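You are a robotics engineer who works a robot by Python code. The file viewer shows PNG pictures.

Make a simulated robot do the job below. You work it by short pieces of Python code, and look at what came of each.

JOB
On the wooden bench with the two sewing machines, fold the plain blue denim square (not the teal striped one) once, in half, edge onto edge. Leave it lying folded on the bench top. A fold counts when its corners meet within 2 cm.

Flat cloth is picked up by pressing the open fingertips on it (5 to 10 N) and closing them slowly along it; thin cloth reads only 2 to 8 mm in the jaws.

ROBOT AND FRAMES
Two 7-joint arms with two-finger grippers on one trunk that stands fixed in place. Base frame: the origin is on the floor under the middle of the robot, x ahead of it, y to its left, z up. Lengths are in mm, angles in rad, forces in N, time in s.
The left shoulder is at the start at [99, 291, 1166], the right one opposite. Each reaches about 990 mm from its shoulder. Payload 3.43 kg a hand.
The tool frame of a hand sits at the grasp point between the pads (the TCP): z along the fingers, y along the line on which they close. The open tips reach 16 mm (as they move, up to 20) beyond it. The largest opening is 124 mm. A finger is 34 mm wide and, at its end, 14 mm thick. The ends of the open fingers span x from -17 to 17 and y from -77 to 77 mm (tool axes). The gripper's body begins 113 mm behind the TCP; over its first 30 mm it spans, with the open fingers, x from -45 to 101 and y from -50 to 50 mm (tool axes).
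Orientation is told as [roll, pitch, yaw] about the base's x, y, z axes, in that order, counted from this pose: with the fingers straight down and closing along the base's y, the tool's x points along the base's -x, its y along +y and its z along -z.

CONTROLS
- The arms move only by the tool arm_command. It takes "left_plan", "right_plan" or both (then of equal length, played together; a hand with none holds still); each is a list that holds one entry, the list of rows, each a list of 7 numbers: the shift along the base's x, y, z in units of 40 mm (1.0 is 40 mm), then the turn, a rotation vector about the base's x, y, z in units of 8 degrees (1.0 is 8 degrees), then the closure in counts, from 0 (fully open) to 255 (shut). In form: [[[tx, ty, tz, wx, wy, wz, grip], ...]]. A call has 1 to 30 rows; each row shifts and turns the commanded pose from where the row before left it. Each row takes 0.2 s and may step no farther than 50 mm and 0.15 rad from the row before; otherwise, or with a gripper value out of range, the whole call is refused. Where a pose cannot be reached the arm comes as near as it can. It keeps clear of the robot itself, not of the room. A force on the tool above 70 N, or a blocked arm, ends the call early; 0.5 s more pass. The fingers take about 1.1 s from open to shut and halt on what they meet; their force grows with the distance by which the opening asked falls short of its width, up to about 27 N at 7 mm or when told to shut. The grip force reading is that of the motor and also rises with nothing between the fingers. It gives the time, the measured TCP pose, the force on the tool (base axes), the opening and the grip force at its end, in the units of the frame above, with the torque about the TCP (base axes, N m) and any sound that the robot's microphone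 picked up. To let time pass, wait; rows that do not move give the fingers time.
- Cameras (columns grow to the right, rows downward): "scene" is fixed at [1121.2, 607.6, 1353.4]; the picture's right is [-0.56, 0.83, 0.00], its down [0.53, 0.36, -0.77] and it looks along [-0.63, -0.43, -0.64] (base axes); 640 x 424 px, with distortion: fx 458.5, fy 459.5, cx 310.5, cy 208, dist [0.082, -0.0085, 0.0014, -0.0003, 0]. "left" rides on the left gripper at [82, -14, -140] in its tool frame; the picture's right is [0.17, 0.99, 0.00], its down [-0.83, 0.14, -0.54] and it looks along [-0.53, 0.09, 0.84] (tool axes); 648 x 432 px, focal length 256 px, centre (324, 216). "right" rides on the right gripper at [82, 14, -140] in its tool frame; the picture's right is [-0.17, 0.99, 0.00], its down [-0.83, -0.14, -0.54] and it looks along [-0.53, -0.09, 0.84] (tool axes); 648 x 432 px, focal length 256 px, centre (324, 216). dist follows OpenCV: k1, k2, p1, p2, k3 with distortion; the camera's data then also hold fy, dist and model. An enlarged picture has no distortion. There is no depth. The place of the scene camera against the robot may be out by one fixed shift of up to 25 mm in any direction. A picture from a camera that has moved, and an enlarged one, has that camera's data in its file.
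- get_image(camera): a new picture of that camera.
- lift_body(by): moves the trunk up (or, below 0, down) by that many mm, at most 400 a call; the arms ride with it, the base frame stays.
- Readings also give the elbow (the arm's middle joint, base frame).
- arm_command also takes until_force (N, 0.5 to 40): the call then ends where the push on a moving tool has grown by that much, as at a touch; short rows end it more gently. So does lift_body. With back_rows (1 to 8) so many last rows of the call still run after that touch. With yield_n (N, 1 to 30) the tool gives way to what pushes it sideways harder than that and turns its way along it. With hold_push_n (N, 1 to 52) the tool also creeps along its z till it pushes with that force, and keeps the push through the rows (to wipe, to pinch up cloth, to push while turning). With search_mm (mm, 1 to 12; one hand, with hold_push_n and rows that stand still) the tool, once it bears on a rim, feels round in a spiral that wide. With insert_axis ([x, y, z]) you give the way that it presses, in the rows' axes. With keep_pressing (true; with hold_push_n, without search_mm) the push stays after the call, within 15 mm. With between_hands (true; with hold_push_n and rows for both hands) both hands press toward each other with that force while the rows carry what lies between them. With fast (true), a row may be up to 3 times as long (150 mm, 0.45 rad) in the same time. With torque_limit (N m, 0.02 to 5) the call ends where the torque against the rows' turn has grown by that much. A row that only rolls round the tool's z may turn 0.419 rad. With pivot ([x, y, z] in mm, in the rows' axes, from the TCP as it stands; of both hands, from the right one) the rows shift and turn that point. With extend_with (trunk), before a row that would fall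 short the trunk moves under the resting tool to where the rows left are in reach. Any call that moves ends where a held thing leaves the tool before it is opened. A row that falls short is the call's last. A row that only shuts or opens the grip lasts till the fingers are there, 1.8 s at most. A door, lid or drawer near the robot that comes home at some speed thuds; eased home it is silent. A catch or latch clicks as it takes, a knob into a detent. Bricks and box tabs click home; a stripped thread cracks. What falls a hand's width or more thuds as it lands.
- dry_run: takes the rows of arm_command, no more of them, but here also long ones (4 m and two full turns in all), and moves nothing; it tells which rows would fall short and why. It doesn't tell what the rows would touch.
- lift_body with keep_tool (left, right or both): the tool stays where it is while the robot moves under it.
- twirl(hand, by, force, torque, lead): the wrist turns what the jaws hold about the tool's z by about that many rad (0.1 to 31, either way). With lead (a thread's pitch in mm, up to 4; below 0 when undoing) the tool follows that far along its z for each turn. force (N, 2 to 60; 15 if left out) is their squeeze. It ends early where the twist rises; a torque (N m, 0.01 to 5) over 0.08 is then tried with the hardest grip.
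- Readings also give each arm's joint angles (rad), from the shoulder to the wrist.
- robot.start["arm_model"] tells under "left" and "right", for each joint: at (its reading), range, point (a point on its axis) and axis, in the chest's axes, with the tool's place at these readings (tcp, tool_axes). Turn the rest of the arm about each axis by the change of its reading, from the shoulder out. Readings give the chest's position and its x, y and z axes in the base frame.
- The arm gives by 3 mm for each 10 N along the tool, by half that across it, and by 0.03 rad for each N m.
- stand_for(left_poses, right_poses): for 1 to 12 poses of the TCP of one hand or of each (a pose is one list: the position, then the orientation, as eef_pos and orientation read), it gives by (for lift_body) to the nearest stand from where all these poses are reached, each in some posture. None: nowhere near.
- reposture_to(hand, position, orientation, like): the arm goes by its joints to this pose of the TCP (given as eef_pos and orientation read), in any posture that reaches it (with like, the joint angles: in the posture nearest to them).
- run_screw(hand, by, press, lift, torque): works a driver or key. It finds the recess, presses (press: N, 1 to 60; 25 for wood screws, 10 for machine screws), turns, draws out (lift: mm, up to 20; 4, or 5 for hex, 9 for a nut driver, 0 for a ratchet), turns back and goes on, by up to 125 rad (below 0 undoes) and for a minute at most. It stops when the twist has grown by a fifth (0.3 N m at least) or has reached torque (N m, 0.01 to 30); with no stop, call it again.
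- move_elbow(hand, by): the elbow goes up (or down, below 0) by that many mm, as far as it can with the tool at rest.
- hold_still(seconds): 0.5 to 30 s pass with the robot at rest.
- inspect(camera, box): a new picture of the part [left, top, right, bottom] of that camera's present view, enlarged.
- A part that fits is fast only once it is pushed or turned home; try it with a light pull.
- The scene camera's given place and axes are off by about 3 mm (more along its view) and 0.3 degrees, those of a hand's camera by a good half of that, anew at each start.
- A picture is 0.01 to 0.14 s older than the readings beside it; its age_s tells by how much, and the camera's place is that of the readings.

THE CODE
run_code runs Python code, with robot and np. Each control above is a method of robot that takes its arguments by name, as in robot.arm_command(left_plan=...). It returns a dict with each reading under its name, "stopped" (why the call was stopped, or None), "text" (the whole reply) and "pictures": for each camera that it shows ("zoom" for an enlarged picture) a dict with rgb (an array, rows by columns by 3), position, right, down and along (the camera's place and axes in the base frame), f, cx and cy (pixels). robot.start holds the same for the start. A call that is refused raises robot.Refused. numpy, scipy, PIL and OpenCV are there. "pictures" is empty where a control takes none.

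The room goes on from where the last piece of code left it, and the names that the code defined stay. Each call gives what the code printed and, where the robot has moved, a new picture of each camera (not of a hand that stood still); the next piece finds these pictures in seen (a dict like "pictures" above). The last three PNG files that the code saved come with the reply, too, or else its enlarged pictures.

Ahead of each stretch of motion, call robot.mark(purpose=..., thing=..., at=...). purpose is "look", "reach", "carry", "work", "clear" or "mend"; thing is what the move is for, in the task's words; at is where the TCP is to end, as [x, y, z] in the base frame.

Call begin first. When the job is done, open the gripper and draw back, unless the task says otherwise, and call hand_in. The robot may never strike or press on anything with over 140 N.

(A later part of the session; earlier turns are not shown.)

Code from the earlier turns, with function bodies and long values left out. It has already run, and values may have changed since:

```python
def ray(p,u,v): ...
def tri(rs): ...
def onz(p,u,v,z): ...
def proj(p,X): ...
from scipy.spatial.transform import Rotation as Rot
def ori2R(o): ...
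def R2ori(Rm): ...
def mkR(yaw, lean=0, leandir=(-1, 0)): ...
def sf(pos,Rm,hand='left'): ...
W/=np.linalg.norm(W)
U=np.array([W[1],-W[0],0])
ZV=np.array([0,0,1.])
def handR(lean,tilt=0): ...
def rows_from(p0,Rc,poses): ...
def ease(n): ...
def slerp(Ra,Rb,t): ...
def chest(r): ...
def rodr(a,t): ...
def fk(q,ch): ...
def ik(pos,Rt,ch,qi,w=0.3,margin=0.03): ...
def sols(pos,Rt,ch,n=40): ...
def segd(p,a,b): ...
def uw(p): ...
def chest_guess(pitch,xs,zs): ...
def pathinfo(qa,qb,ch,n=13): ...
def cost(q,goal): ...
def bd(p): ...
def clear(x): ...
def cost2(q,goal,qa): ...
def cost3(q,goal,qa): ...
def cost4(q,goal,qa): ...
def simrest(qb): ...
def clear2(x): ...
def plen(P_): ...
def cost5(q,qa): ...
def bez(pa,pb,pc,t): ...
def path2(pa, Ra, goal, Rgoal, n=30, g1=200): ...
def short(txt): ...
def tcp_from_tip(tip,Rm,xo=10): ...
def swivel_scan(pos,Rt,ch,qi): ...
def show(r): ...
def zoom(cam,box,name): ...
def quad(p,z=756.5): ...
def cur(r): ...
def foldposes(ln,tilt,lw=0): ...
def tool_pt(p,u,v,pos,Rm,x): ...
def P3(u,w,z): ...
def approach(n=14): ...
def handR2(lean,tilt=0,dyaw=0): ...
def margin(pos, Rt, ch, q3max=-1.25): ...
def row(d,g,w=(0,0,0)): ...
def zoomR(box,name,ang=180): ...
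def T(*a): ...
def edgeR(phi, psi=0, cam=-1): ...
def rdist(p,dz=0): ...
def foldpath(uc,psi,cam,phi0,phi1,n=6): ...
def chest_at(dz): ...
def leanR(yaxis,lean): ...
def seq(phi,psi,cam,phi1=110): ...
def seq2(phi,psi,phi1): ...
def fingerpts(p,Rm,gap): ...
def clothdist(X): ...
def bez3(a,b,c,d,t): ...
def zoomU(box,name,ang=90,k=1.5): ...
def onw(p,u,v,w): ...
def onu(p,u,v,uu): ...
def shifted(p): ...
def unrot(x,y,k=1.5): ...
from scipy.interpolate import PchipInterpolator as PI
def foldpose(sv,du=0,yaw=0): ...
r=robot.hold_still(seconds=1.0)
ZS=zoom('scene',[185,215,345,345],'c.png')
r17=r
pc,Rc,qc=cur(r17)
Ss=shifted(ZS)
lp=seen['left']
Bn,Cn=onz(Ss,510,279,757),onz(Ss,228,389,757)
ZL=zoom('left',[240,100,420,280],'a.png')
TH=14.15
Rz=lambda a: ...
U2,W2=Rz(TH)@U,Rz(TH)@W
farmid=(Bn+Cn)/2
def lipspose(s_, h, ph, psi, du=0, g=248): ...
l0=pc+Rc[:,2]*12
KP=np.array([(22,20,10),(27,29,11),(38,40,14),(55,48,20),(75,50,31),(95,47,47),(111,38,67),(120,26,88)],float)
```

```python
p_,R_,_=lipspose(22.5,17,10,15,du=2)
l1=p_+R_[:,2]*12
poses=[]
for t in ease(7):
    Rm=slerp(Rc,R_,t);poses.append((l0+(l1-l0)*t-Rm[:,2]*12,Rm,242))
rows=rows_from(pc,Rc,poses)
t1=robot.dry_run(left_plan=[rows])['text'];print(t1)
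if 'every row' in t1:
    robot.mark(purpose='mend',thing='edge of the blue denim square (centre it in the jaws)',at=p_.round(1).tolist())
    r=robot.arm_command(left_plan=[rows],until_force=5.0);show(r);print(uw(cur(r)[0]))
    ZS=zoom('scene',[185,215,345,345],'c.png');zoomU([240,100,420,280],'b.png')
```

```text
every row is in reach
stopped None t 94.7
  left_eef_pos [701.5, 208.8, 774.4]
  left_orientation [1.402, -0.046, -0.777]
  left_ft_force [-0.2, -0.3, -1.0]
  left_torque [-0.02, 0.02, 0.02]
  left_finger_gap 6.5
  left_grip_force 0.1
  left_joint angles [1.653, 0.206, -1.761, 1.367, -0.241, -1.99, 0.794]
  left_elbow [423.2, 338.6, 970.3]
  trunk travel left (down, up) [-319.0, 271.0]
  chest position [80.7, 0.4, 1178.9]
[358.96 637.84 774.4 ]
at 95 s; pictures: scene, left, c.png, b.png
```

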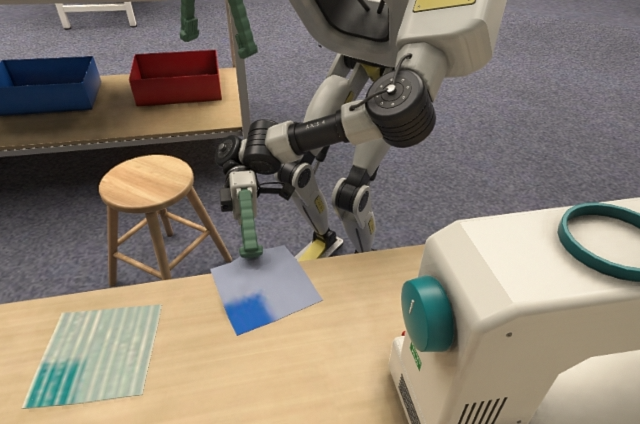

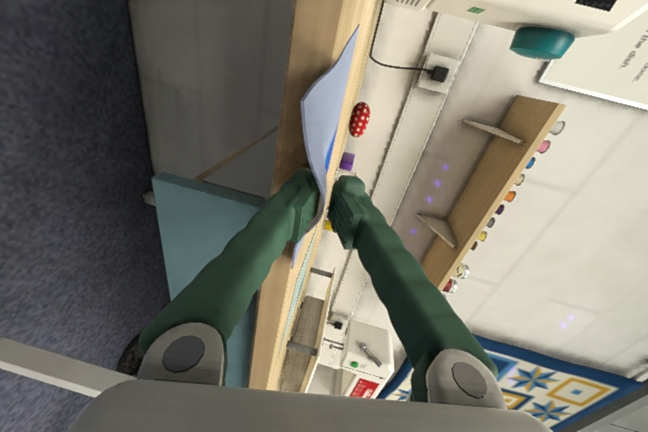

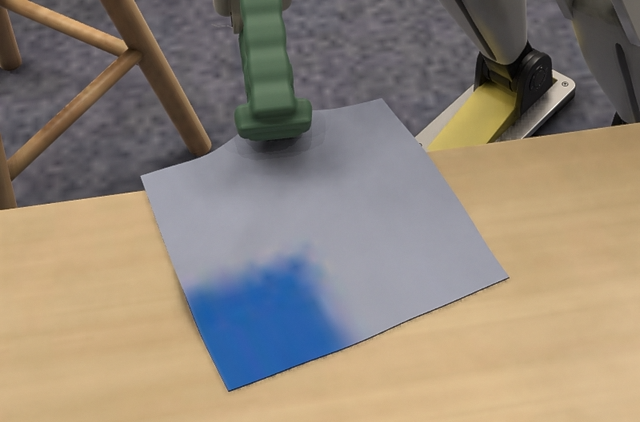

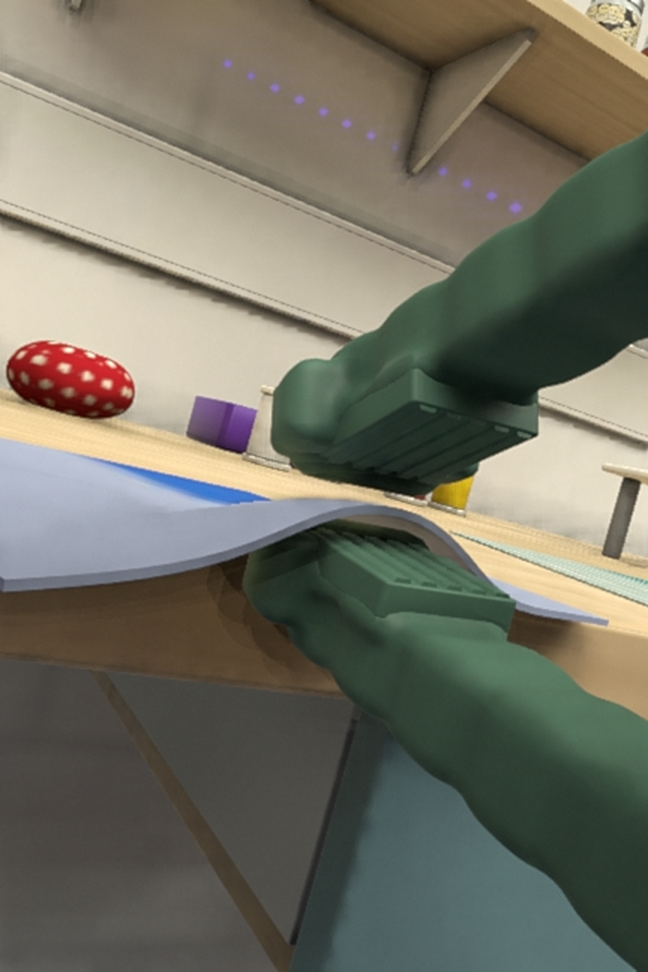

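```python
robot.mark(purpose='work',thing='edge of the blue denim square (hold loosely)',at=cur(r)[0].round(1).tolist())
r=robot.arm_command(left_plan=[[row([0,0,0],249)]])
if r['stopped'] or r['left_grip_force']>5:
    show(r);r=robot.arm_command(left_plan=[[row([0,0,0],242)]])
show(r)
ZS=zoom('scene',[185,215,345,345],'c.png');zoomU([270,150,370,250],'b.png')
```

```text
stopped None t 95.7
  left_eef_pos [701.3, 208.8, 774.5]
  left_orientation [1.401, -0.045, -0.779]
  left_ft_force [-0.2, 1.2, -0.6]
  left_torque [0.02, -0.01, 0.02]
  left_finger_gap 2.4
  left_grip_force 0.1
  left_joint angles [1.655, 0.208, -1.761, 1.37, -0.241, -1.988, 0.796]
  left_elbow [423.2, 338.6, 970.3]
  trunk travel left (down, up) [-319.0, 271.0]
  chest position [80.7, 0.5, 1179.0]
at 96 s; pictures: scene, left, c.png, b.png
```

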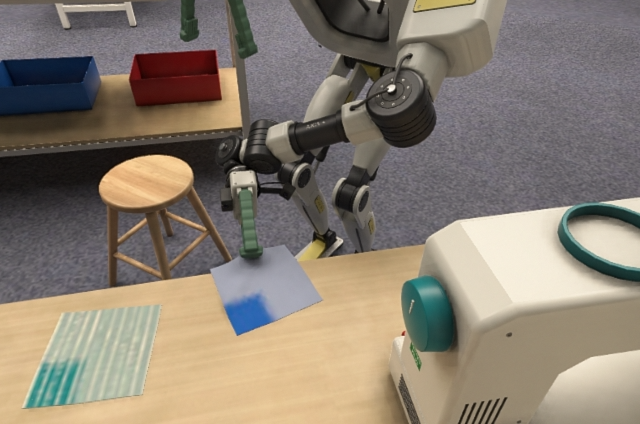

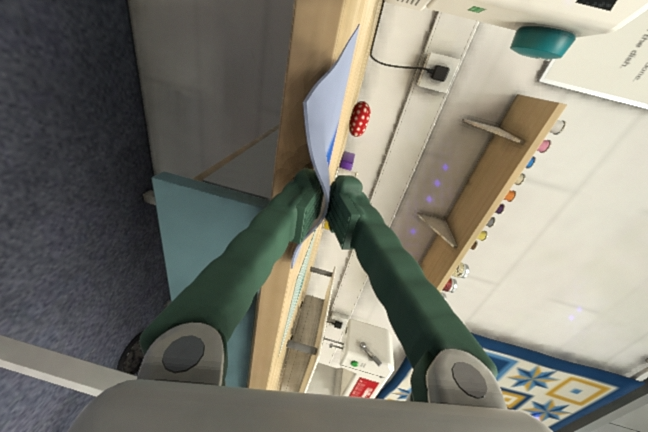

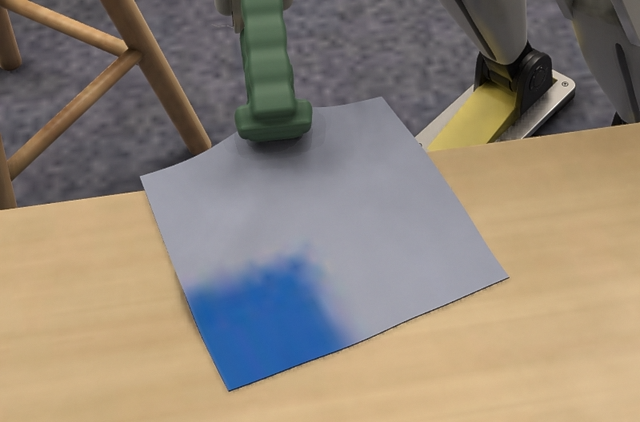

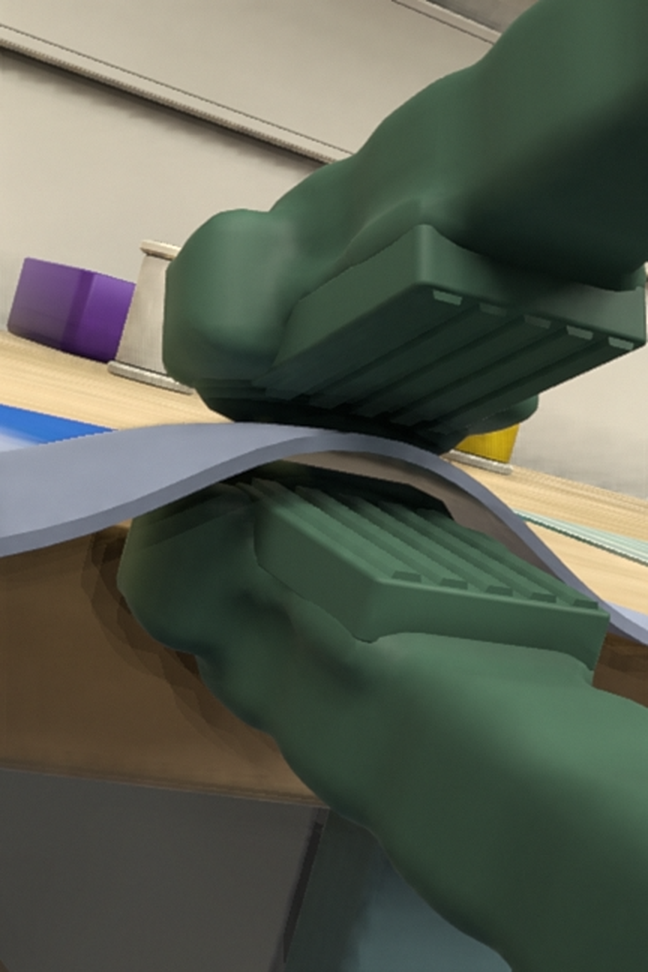

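```python
r18=r;pc,Rc,qc=cur(r18);GS=249
KP=np.array([(22.5,17,10,15),(31,27,11.5,15),(43,38,14,14),(58,45,19,12),(76,47,29,10),(95,44,45,9),(111,36,65,9),(120,27,85,9)],float)
sk=np.r_[0,np.cumsum(np.linalg.norm(np.diff(KP[:,:2],axis=0),axis=1))];fK=PI(sk,KP);print(sk.round())
def fp(sv,du=2):
    s_,h,ph,psi=fK(sv);return lipspose(s_,h,ph,psi,du=du,g=GS)
pcmd,Rcmd,_=fp(0)
print(pc-pcmd)
poses=[fp(sk[3]*t) for t in ease(10)]
rest=[fp(x) for x in np.linspace(sk[3],sk[-1],12)[1:]]
t1=robot.dry_run(left_plan=[rows_from(pcmd,Rcmd,poses+rest)])['text'];print(t1)
if 'every row' in t1:
    robot.mark(purpose='work',thing='blue denim square (fold in half)',at=fp(sk[-1])[0].round(1).tolist())
    r=robot.arm_command(left_plan=[rows_from(pcmd,Rcmd,poses)]);show(r);print(uw(cur(r)[0]),uw(poses[-1][0]))
    ZS=zoom('scene',[185,215,345,345],'c.png');zoomU([180,60,420,300],'b.png')
```

```text
[  0.  13.  29.  46.  64.  83. 101. 114.]
[-1.83 -0.08 -0.51]
every row is in reach
stopped None t 98.0
  left_eef_pos [720.9, 240.1, 803.3]
  left_orientation [1.246, -0.068, -0.716]
  left_ft_force [0.5, 0.4, 0.9]
  left_torque [-0.01, -0.01, 0.01]
  left_finger_gap 2.8
  left_grip_force 0.2
  left_joint angles [1.627, 0.314, -1.525, 1.473, -0.229, -1.943, 0.641]
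  left_elbow [419.4, 379.4, 974.5]
  trunk travel left (down, up) [-319.0, 271.0]
  chest position [80.6, 0.6, 1179.0]
[351.14 673.83 803.3 ] [351.92 673.91 804.82]
at 98 s; pictures: scene, left, c.png, b.png
```

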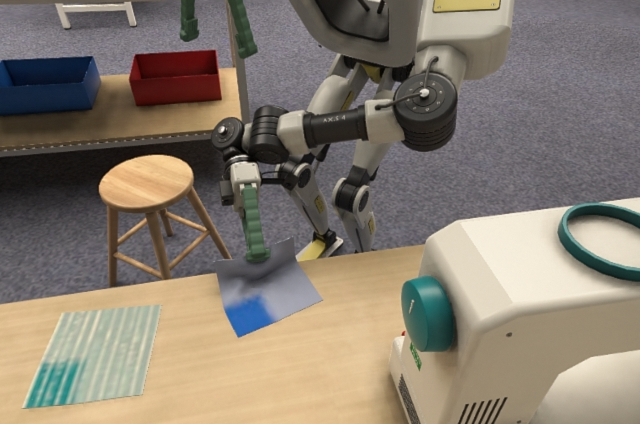

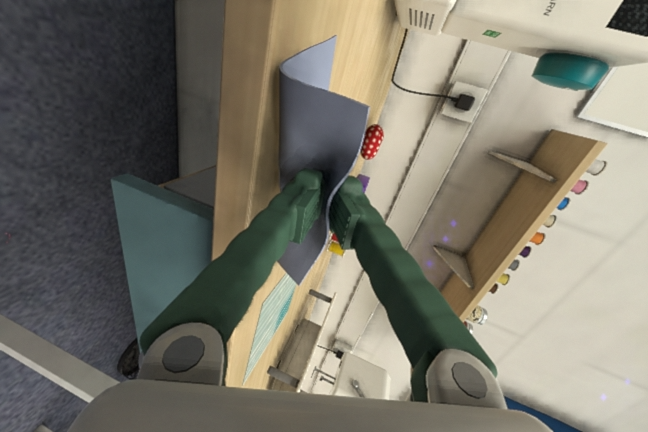

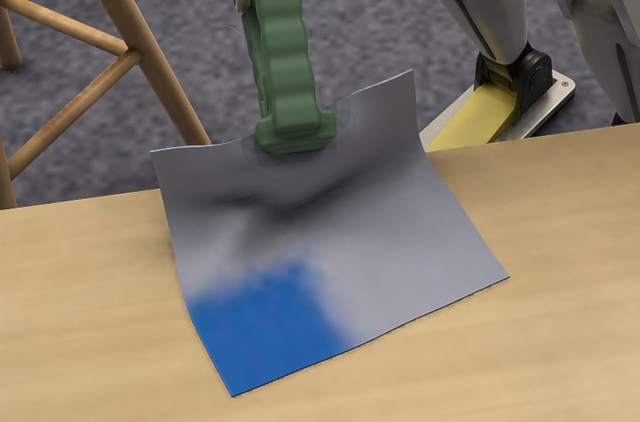

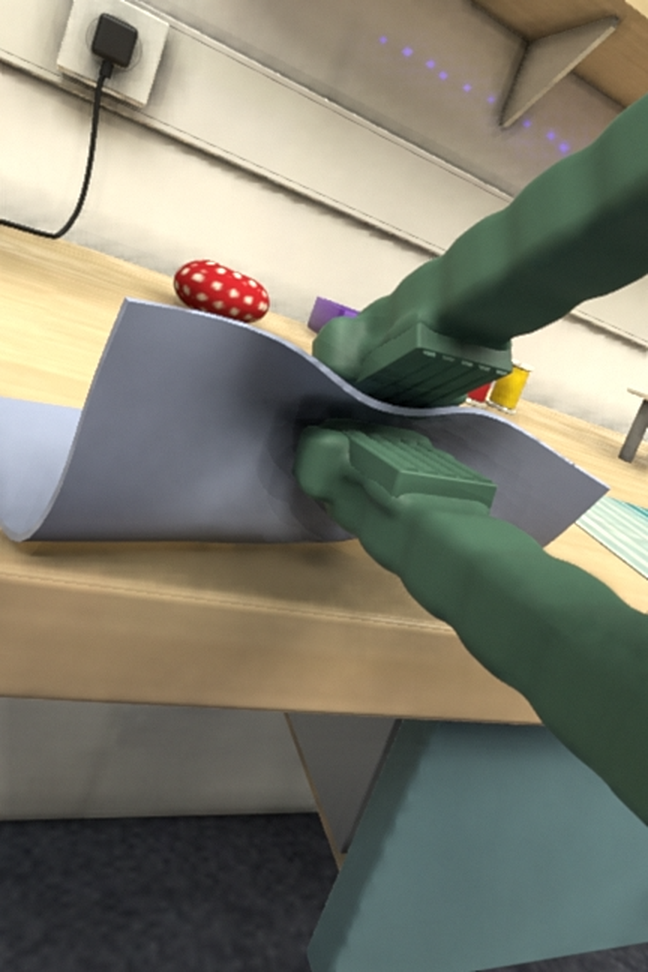

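```python
pcmd,Rcmd,_=poses[-1]
poses=[fp(sk[3]+(sk[5]-sk[3])*t) for t in ease(9)]
r=robot.arm_command(left_plan=[rows_from(pcmd,Rcmd,poses)]);show(r);print(uw(cur(r)[0]),uw(poses[-1][0]))
ZS=zoom('scene',[185,215,345,345],'c.png');zoomU([180,60,420,300],'b.png')
```

```text
stopped None t 100.4
  left_eef_pos [741.5, 272.2, 808.0]
  left_orientation [0.789, -0.111, -0.634]
  left_ft_force [0.3, -0.3, 0.3]
  left_torque [0.01, -0.01, 0.02]
  left_finger_gap 2.8
  left_grip_force 0.1
  left_joint angles [1.381, 0.325, -0.852, 1.539, -0.18, -1.819, 0.194]
  left_elbow [373.7, 391.3, 918.5]
  trunk travel left (down, up) [-319.0, 271.0]
  chest position [80.7, 0.5, 1178.9]
[343.63 711.22 808.  ] [342.81 712.58 808.38]
at 101 s; pictures: scene, left, c.png, b.png
```

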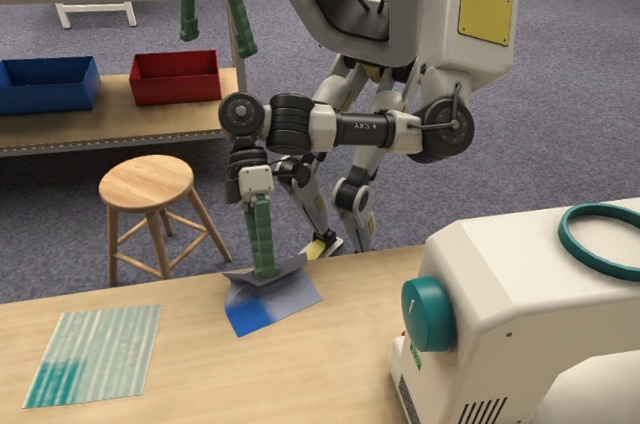

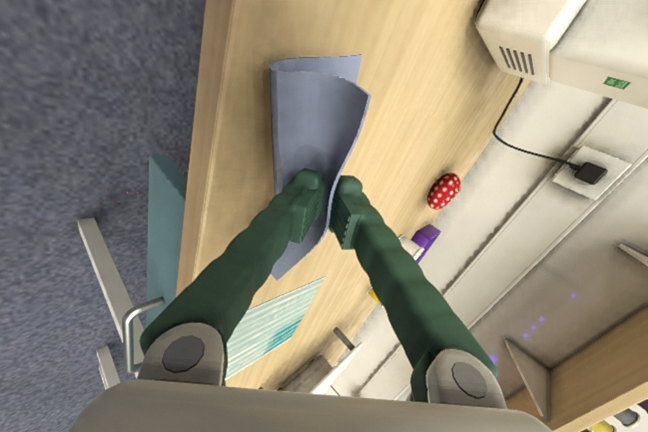

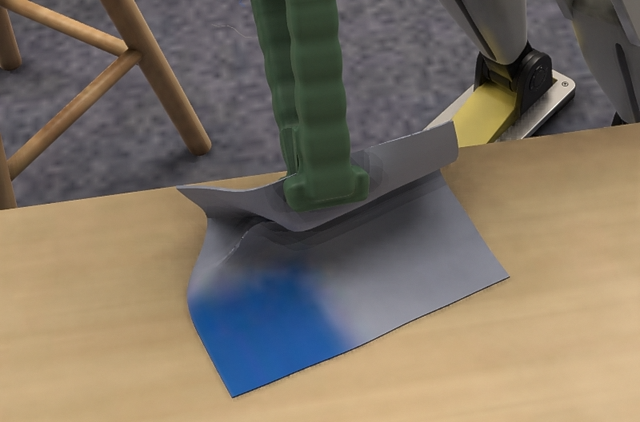

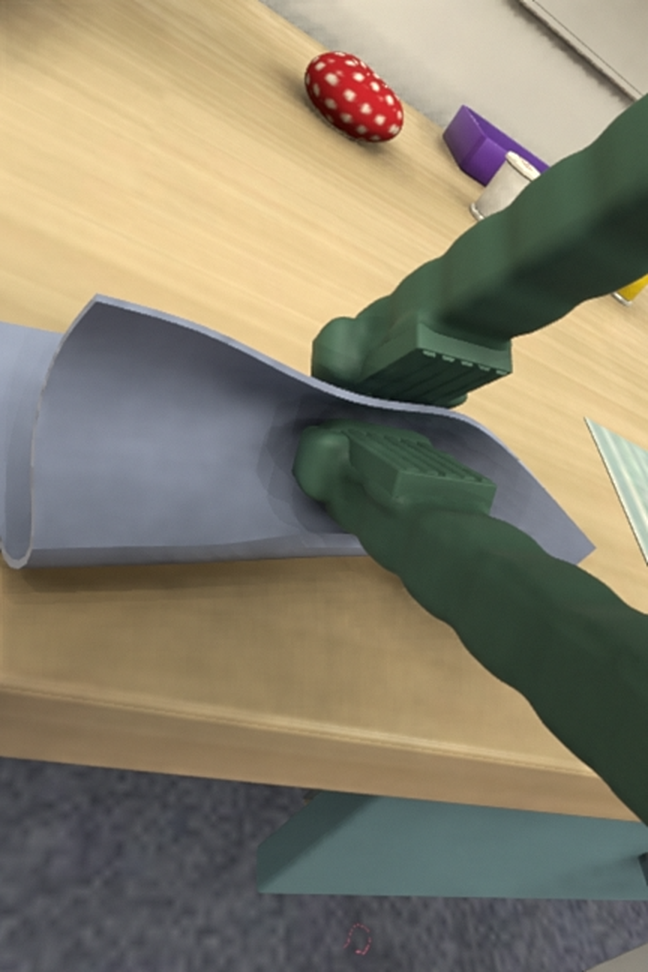

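```python
r19=r;pc,Rc,qc=cur(r19)
ZS=zoom('scene',[210,245,330,340],'c.png');ZL=zoom('left',[200,40,440,300],'a.png');ZR=zoom('right',[430,150,560,270],'b.png')
Ss=shifted(ZS);lp=seen['left']
def cl(X): return np.array([(X-farmid)@U2,(X-farmid)@W2+149,X[2]-756]).round(1)
print('lips',cl(pc+Rc[:,2]*12))
```

```text
lips [ 2.5 93.5 43.6]
at 101 s; pictures: c.png, a.png, b.png
```

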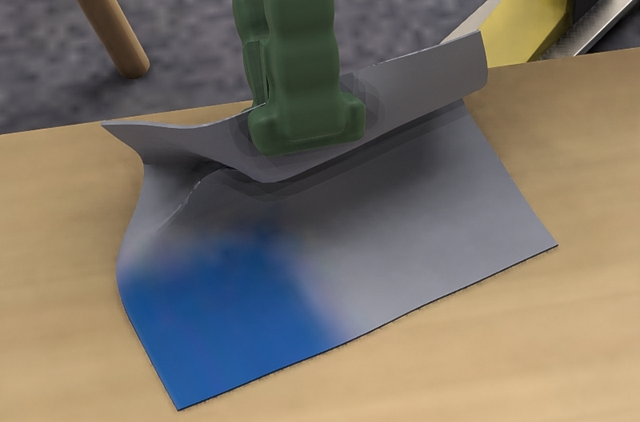

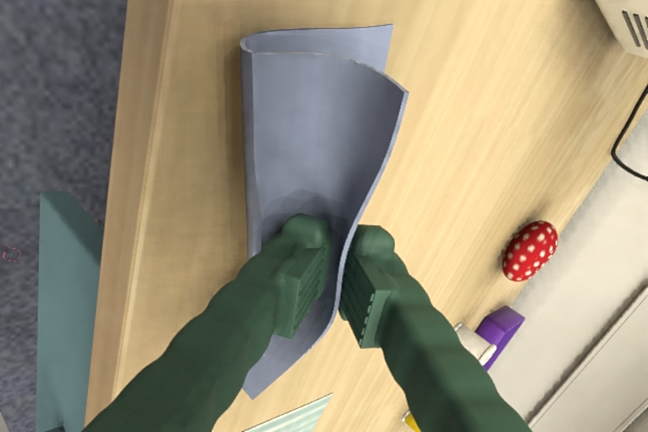

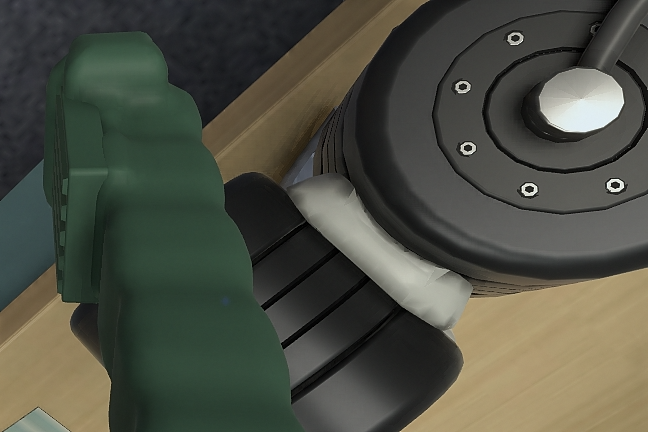

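```python
def T2(*a):
    X,e=tri([ray(p,u,v) for p,u,v in a]);return cl(X).tolist(),np.round(e,1).tolist()
print("A'",T2((ZL,407,93),(Ss,480,32)),"D'",T2((ZL,252,399),(Ss,103,122)),'B',T2((ZL,393,24),(Ss,557,245)))
print('B',cl(onz(Ss,557,245,757)),'C',cl(onz(Ss,178,409,757)))
print('fold A side',[cl(onz(ZL,240,42,z)).tolist() for z in (762,766,770)])
print('fold mid',[cl(onz(ZL,247,250,z)).tolist() for z in (762,766,770)])
print('CD edge',[cl(onz(Ss,*q,757)).tolist() for q in [(140,340),(117,285),(128,230),(146,168)]])
```

```text
A' ([-70.6, 90.9, 60.6], [0.4, 0.4]) D' ([64.1, 57.8, 44.8], [0.6, 0.6]) B ([-73.5, 150.0, 4.2], [1.0, 1.0])
B [-73.7 147.6   1. ] C [ 73.2 153.8   1. ]
fold A side [[-69.6, 74.0, 6.0], [-70.7, 71.3, 10.0], [-71.8, 68.5, 14.0]]
fold mid [[14.2, 80.2, 6.0], [10.4, 77.2, 10.0], [6.7, 74.2, 14.0]]
CD edge [[75.9, 121.3, 1.0], [75.8, 95.1, 1.0], [64.5, 72.9, 1.0], [49.2, 47.4, 1.0]]
at 101 s; pictures: none, as the robot has not moved
```

```python
pcmd,Rcmd,_=poses[-1]
KP2=np.array([(95,44,45,9),(106,41,58,8),(116,35,73,7),(122,29,88,7)],float)
sk2=np.r_[0,np.cumsum(np.linalg.norm(np.diff(KP2[:,:2],axis=0),axis=1))];fK2=PI(sk2,KP2)
poses=[lipspose(*fK2(sk2[-1]*t),du=2,g=GS) for t in ease(10)]
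rows=rows_from(pcmd,Rcmd,poses)
t1=robot.dry_run(left_plan=[rows_from(pcmd,Rcmd,poses+[lipspose(130,26,105,7,du=2)])])['text'];print(t1)
t2=robot.dry_run(left_plan=[rows])['text'];print(t2)
if 'every row' in t2:
    r=robot.arm_command(left_plan=[rows]);show(r);pc,Rc,qc=cur(r);print('lips',cl(pc+Rc[:,2]*12))
    ZS=zoom('scene',[210,245,330,340],'c.png');ZL=zoom('left',[170,40,450,320],'a.png');zoomU([180,60,420,300],'b.png')
```

```text
every row is in reach
every row is in reach
stopped None t 102.9
  left_eef_pos [757.7, 304.1, 798.0]
  left_orientation [0.033, -0.125, -0.529]
  left_ft_force [0.5, -0.4, 0.5]
  left_torque [-0.01, -0.03, 0.02]
  left_finger_gap 2.5
  left_grip_force 0.0
  left_joint angles [1.398, -0.016, 0.126, 1.216, -0.18, -1.888, -0.443]
  left_elbow [397.9, 293.3, 920.2]
  trunk travel left (down, up) [-319.0, 271.0]
  chest position [80.7, 0.5, 1178.9]
lips [  0.2 121.2  30.1]
at 103 s; pictures: scene, left, c.png, a.png, b.png
```

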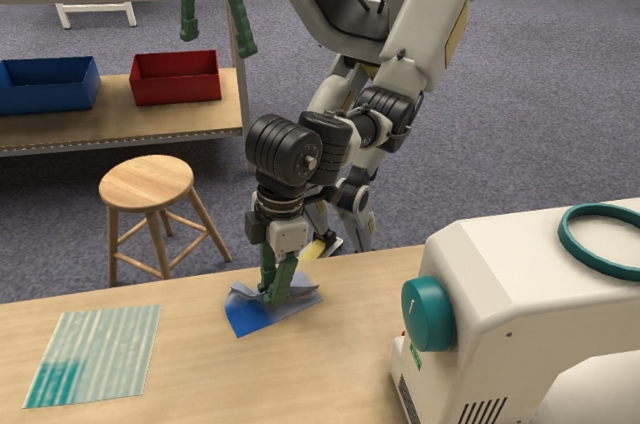

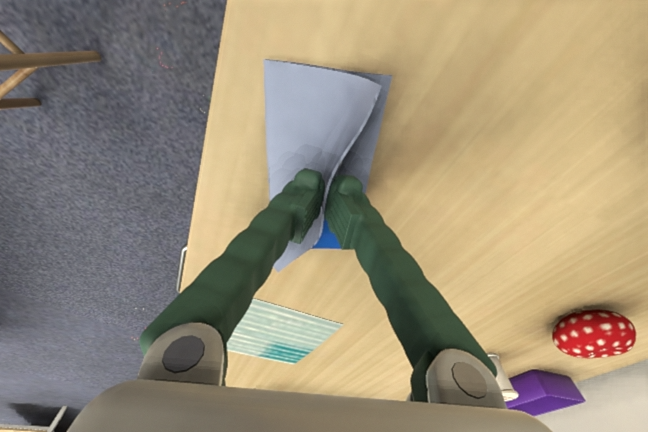

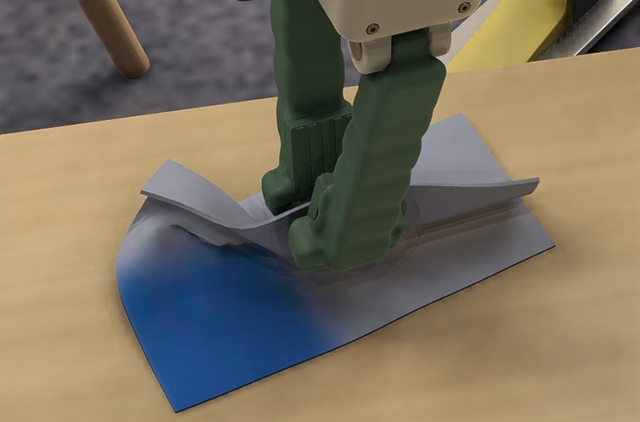

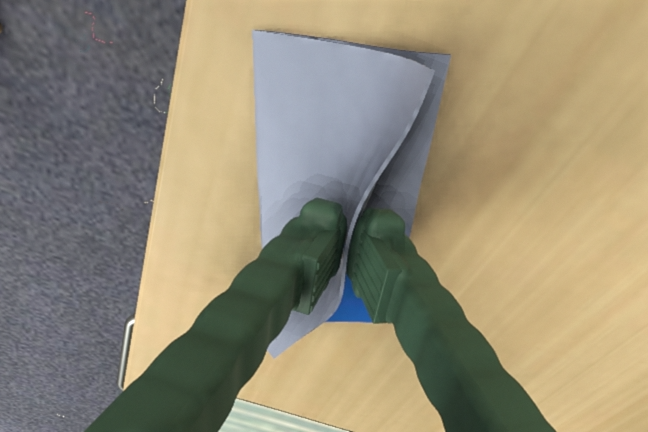

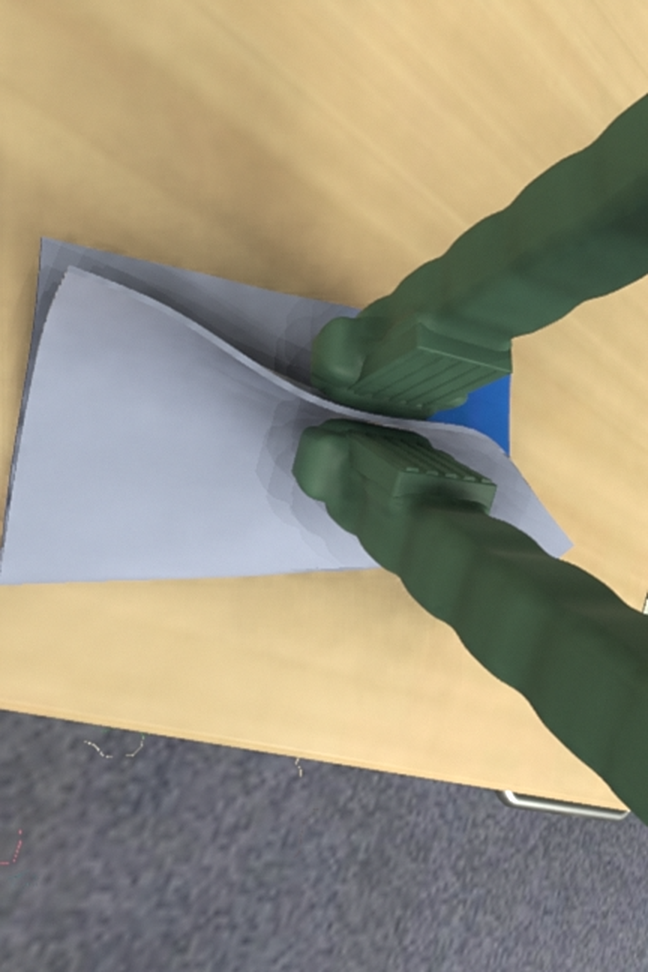

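```python
r20=r;Ss=shifted(ZS)
print("A'",T2((ZL,433,69),(Ss,539,179)),'B',T2((ZL,451,55),(Ss,555,245)))
print("D' a",T2((ZL,273,358),(Ss,142,192)),"D' b",T2((ZL,273,358),(Ss,168,160)))
print('apex A',T2((ZL,253,30),(Ss,460,113)))
print('fold mid',[cl(onz(ZL,262,245,z)).tolist() for z in (760,764,768)])
ZS1=zoom('scene',[218,275,278,325],'c.png');ZL1=zoom('left',[255,195,375,280],'a.png');ZR=zoom('right',[440,160,560,280],'b.png')
```

```text
A' ([-71.4, 138.3, 28.7], [0.7, 0.7]) B ([-72.5, 149.7, 4.0], [0.6, 0.6])
D' a ([62.0, 95.9, 46.4], [0.8, 0.8]) D' b ([50.8, 95.6, 55.9], [0.3, 0.3])
apex A ([-68.7, 76.3, 3.2], [0.6, 0.6])
fold mid [[26.4, 82.7, 4.0], [23.4, 83.2, 8.0], [20.3, 83.7, 12.0]]
at 103 s; pictures: c.png, a.png, b.png
```

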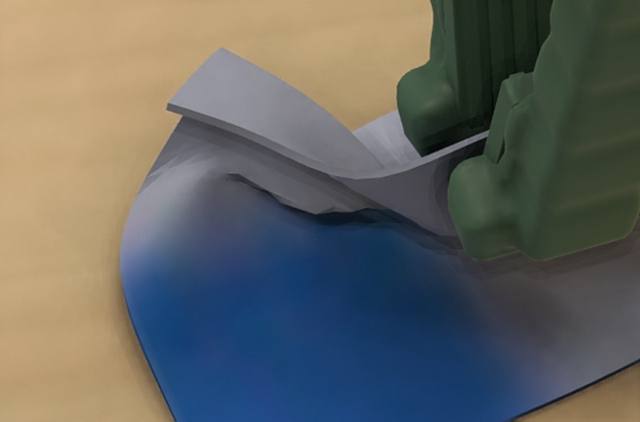

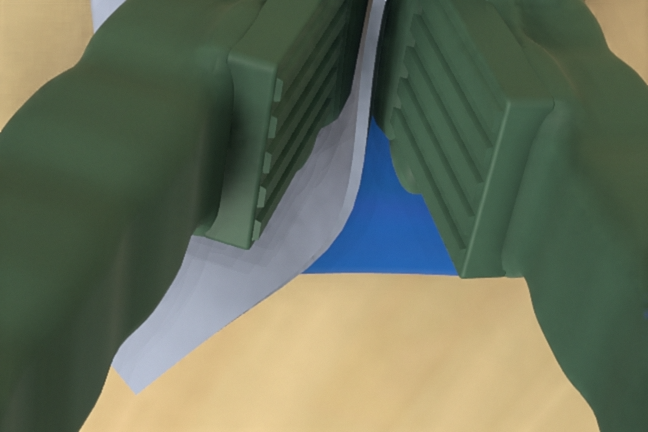

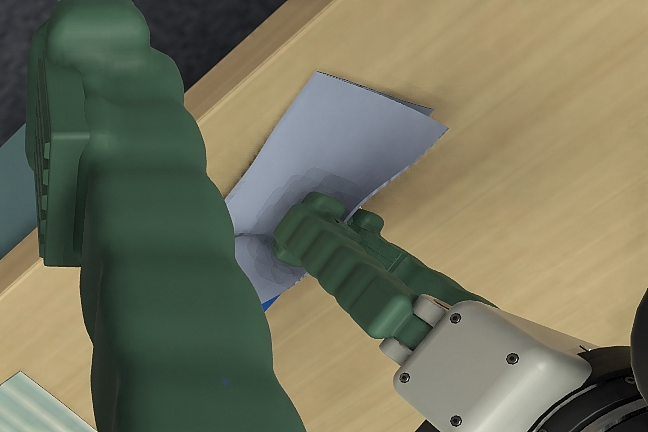

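```python
pcmd,Rcmd,_=poses[-1]
a=np.array([122,29,88,7.]);b=np.array([129,23,108,7.])
poses=[lipspose(*(a+(b-a)*t),du=2,g=GS) for t in ease(7)]
rows=rows_from(pcmd,Rcmd,poses)
t2=robot.dry_run(left_plan=[rows])['text'];print(t2)
p_,R_,_=poses[-1];print('wrist',uw(p_-R_[:,2]*245),'cam',uw(p_+R_@np.array([101,0,-130.])))
if 'every row' in t2:
    r=robot.arm_command(left_plan=[rows]);show(r);pc,Rc,qc=cur(r);print('lips',cl(pc+Rc[:,2]*12))
    ZS=zoom('scene',[210,255,330,345],'c.png');ZL=zoom('left',[170,40,450,320],'a.png');ZR=zoom('right',[440,160,560,280],'b.png')
```

```text
every row is in reach
wrist [ 284.63  822.91 1021.6 ] cam [210.56 763.94 901.34]
stopped None t 105.0
  left_eef_pos [764.3, 313.9, 789.8]
  left_orientation [-0.319, -0.115, -0.479]
  left_ft_force [0.1, 0.5, 0.4]
  left_torque [0.01, -0.02, 0.05]
  left_finger_gap 2.5
  left_grip_force 0.1
  left_joint angles [1.588, -0.003, 0.436, 0.845, -0.14, -1.911, -0.59]
  left_elbow [433.9, 305.0, 978.2]
  trunk travel left (down, up) [-319.0, 271.0]
  chest position [80.7, 0.6, 1178.9]
lips [  1.  128.9  22.5]
at 105 s; pictures: scene, left, c.png, a.png, b.png
```

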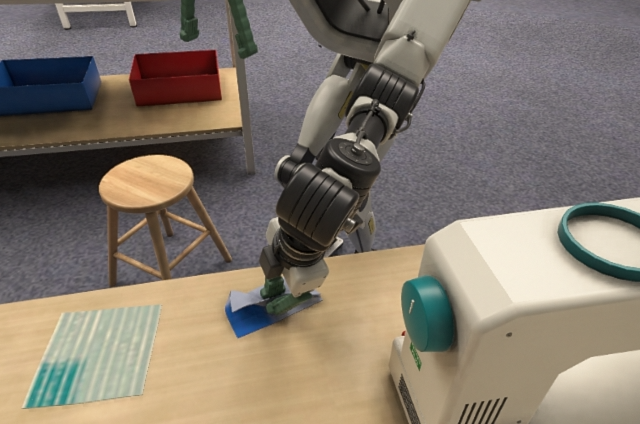

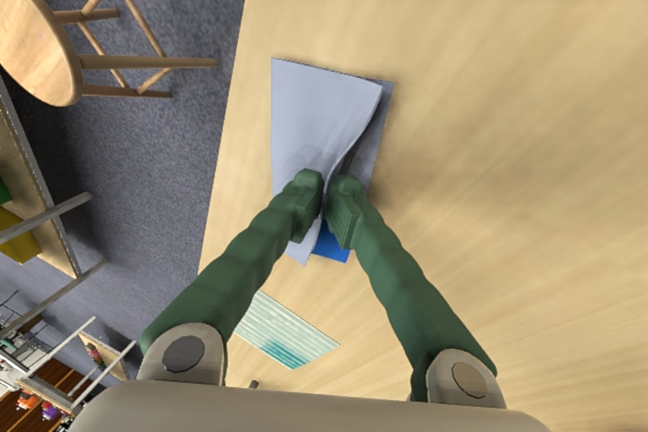

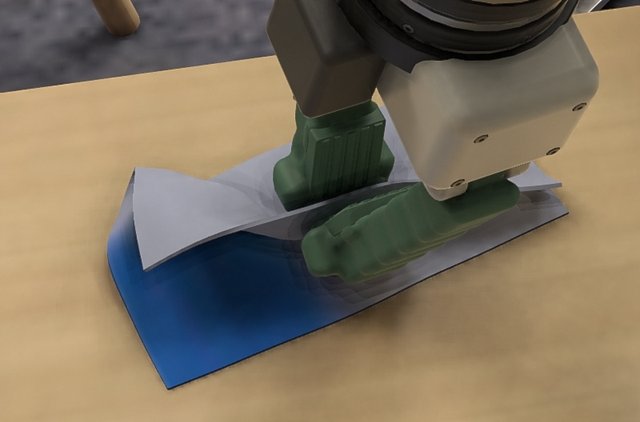

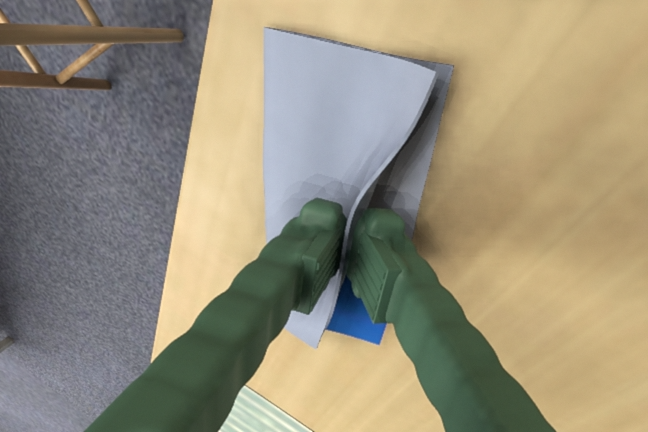

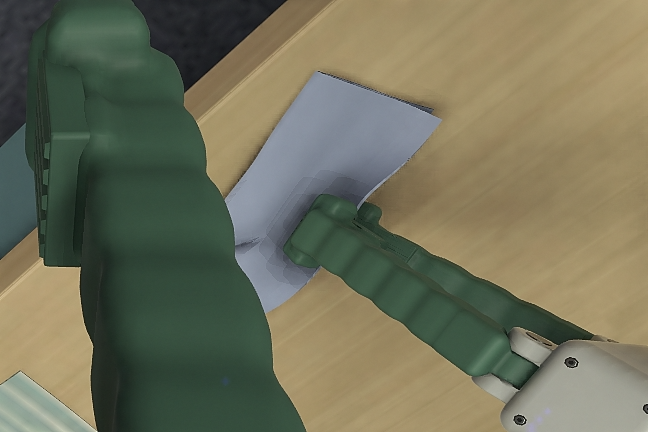

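```python
r21=r;Ss=shifted(ZS)
print("A'",T2((ZL,436,71),(Ss,562,185)),'B',T2((ZL,454,65),(Ss,568,212)))
print("D'",T2((ZL,317,348),(Ss,145,270)),'C',T2((ZL,379,345),(Ss,168,388)))
print('apex A',T2((ZL,265,27),(ZR,318,72)))
print('fold end D',[cl(onz(Ss,135,168,z)).tolist() for z in (770,780,790,800)])
print('dent',[cl(onz(ZR,255,243,z)).tolist() for z in (760,765,770)], [cl(onz(Ss,213,181,z)).tolist() for z in (760,765,770)])
ZS1=zoom('scene',[218,275,288,335],'c.png');ZR1=zoom('right',[470,195,530,255],'b.png')
```

```text
A' ([-71.3, 145.2, 14.1], [0.2, 0.2]) B ([-72.2, 149.3, 3.6], [0.3, 0.3])
D' ([69.8, 126.3, 26.8], [0.7, 0.7]) C ([74.7, 156.6, 4.7], [0.4, 0.4])
apex A ([-67.9, 76.0, 3.2], [1.0, 1.0])
fold end D [[57.1, 74.7, 14.0], [58.8, 83.1, 24.0], [60.4, 91.6, 34.0], [62.1, 100.1, 44.0]]
dent [[31.3, 115.3, 4.0], [29.3, 110.5, 9.0], [27.3, 105.7, 14.0]] [[33.0, 83.5, 4.0], [34.0, 87.6, 9.0], [35.0, 91.7, 14.0]]
at 105 s; pictures: c.png, b.png
```

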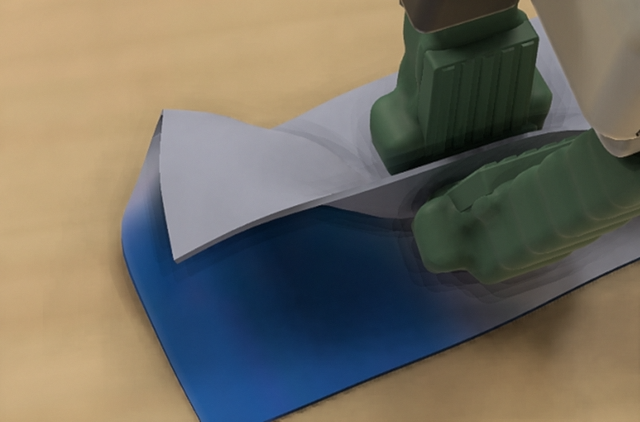

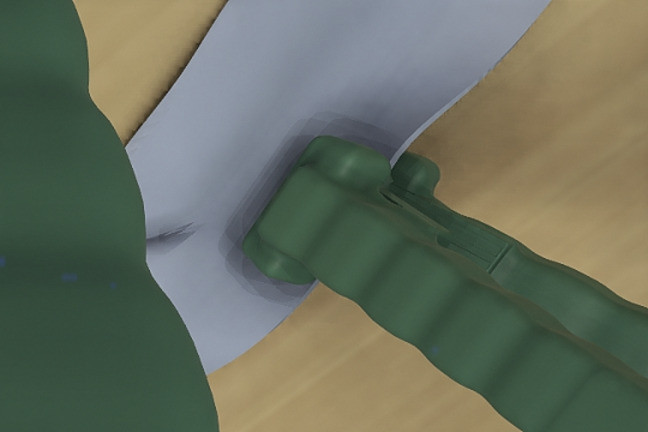

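```python
pcmd,Rcmd,_=poses[-1]
robot.mark(purpose='clear',thing='blue denim square (let go of the edge)',at=(pcmd+W2*10+ZV*26).round(1).tolist())
rows=[row(1.5*W2+1.0*ZV,232),row(2.5*W2+1.5*ZV,212),row(2.5*W2+2*ZV,192),row(2*W2+3*ZV,175),row(1*W2+5*ZV,175),row(0.5*W2+7*ZV,175),row(6*ZV,175)]
print(robot.dry_run(left_plan=[rows])['text'])
r=robot.arm_command(left_plan=[rows]);show(r);pc,Rc,qc=cur(r);print('lips',cl(pc+Rc[:,2]*12))
ZS=zoom('scene',[210,255,330,345],'c.png');ZL=zoom('left',[170,40,450,320],'a.png');ZR=zoom('right',[440,160,560,280],'b.png')
```

```text
every row is in reach
stopped None t 107.1
  left_eef_pos [769.8, 322.9, 815.4]
  left_orientation [-0.318, -0.113, -0.481]
  left_ft_force [0.3, 0.0, -0.1]
  left_torque [0.04, 0.02, 0.01]
  left_finger_gap 39.0
  left_grip_force 0.0
  left_joint angles [1.628, 0.01, 0.435, 0.834, -0.138, -1.944, -0.59]
  left_elbow [441.6, 310.5, 994.1]
  trunk travel left (down, up) [-319.0, 271.0]
  chest position [80.6, 0.5, 1179.0]
lips [  1.3 139.5  48.1]
at 107 s; pictures: scene, left, c.png, a.png, b.png
```

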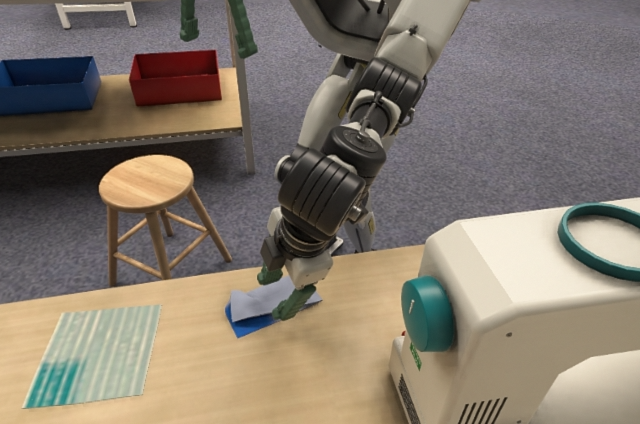

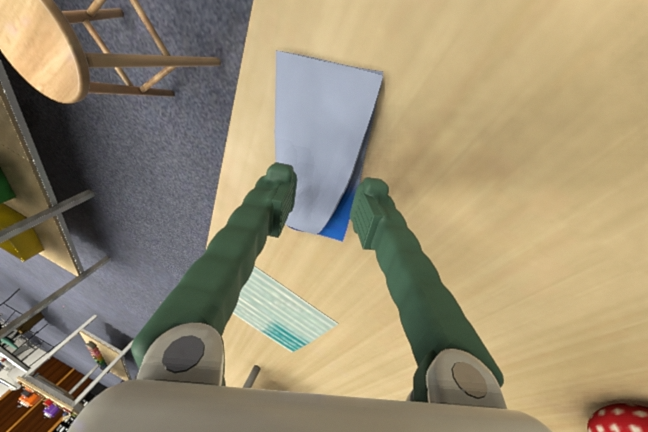

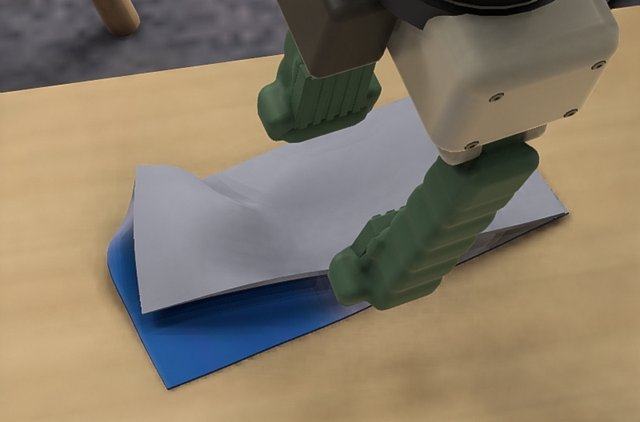

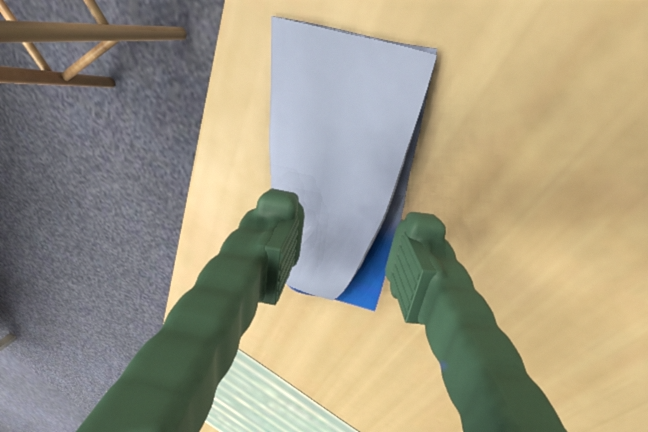

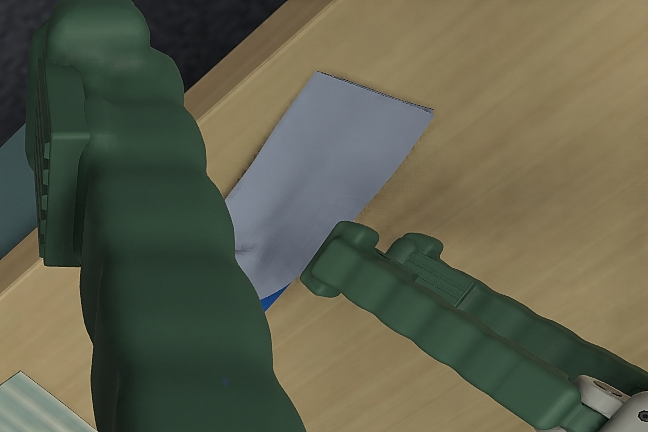

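```python
r22=r;Ss=shifted(ZS)
ZL1=zoom('left',[275,195,365,255],'a.png');ZS1=zoom('scene',[215,280,285,340],'c.png');ZR1=zoom('right',[470,195,530,255],'b.png')
print("A'",T2((ZL,436,51),(Ss,566,211)))
print("D'",T2((ZL,335,299),(Ss,141,312)),'C',T2((ZL,375,310),(Ss,168,388)))
print('fold end D',[cl(onz(Ss,135,168,z)).tolist() for z in (770,780,790,800)])
```

```text
A' ([-72.1, 148.7, 3.3], [0.7, 0.7])
D' ([73.1, 129.6, 8.2], [1.2, 1.2]) C ([74.2, 156.2, 2.9], [0.3, 0.3])
fold end D [[57.1, 74.7, 14.0], [58.8, 83.1, 24.0], [60.4, 91.6, 34.0], [62.1, 100.1, 44.0]]
at 107 s; pictures: a.png, c.png, b.png
```

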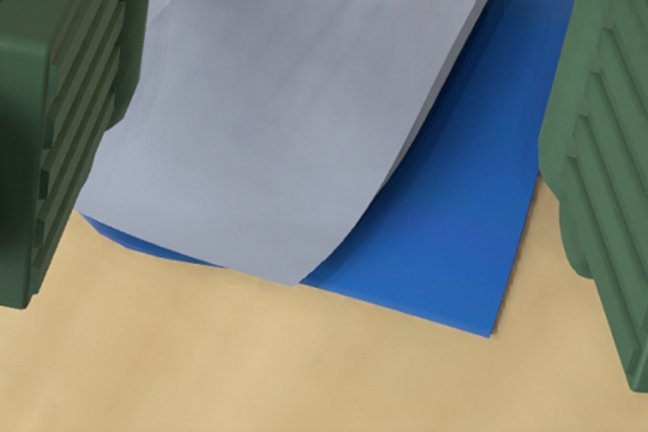

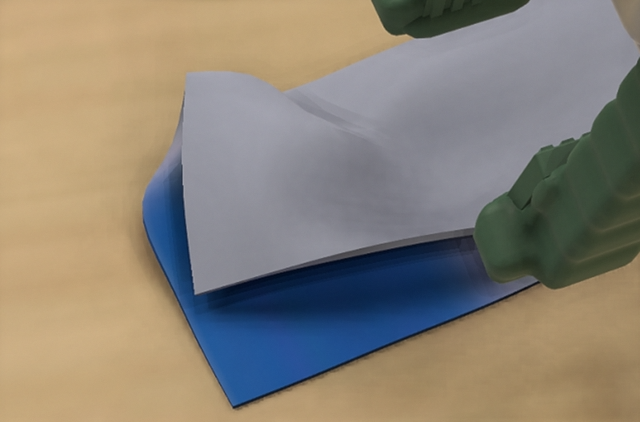

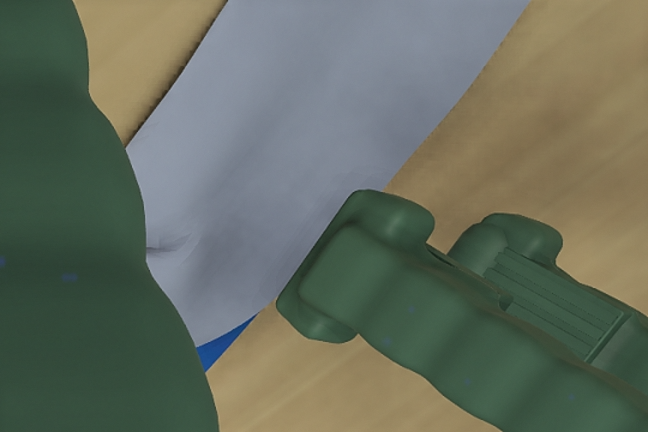

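```python
def CL(u2,s_,h):
    X=farmid+u2*U2+(s_-149)*W2;X=X.copy();X[2]=756+h;return X
GAP=39.0;GP=175
def lowest(Rm):
    c=[np.array([x,y*(GAP/2+12),20.5]) for x in (-17,17) for y in (-1,1)]
    return min(c,key=lambda v:(Rm@v)[2])
Rp=Rz(TH)@edgeR(76,14,-1);vlow=lowest(Rp);print(vlow,cl(CL(0,149,0)+Rp@vlow))
def presspose(u2,s_,h): return (CL(u2,s_,h)-Rp@vlow,Rp,GP)
pc,Rc,qc=cur(r22)
p1_=presspose(52,114,15)[0]
poses=[(bez(pc,np.r_[(0.25*pc+0.75*p1_)[:2],pc[2]+2],p1_,t),slerp(Rc,Rp,min(1,1.1*t)),GP) for t in ease(12)]
for p,Rm,g in poses: print([cl(p+Rm@np.array([17,y*(GAP/2+12),20.5])).tolist() for y in (-1,1)])
t1=robot.dry_run(left_plan=[rows_from(pc,Rc,poses+[presspose(52,114,2),presspose(52,142,2),presspose(52,145,40)])])['text'];print(t1)
```

```text
[ 17.  -31.5  20.5] [-11.5 124.2 -30.9]
[[-9.7, 106.3, 46.8], [-9.8, 166.7, 29.1]]
[[-3.5, 106.4, 45.3], [-3.5, 167.5, 30.1]]
[[3.6, 106.7, 43.2], [3.8, 168.5, 31.1]]
[[11.3, 107.2, 40.6], [11.6, 169.6, 32.1]]
[[19.1, 107.9, 37.5], [19.5, 170.7, 32.9]]
[[26.6, 108.8, 34.0], [27.0, 171.8, 33.5]]
[[33.3, 110.0, 30.1], [33.8, 172.9, 33.8]]
[[39.2, 111.2, 26.2], [39.5, 173.8, 33.7]]
[[44.0, 112.5, 22.3], [44.2, 174.5, 33.5]]
[[47.7, 113.8, 18.8], [47.8, 175.2, 33.1]]
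[[50.3, 114.1, 16.5], [50.3, 175.2, 31.8]]
[[52.0, 114.0, 15.0], [52.0, 175.1, 30.2]]
every row is in reach
at 107 s; pictures: scene
```

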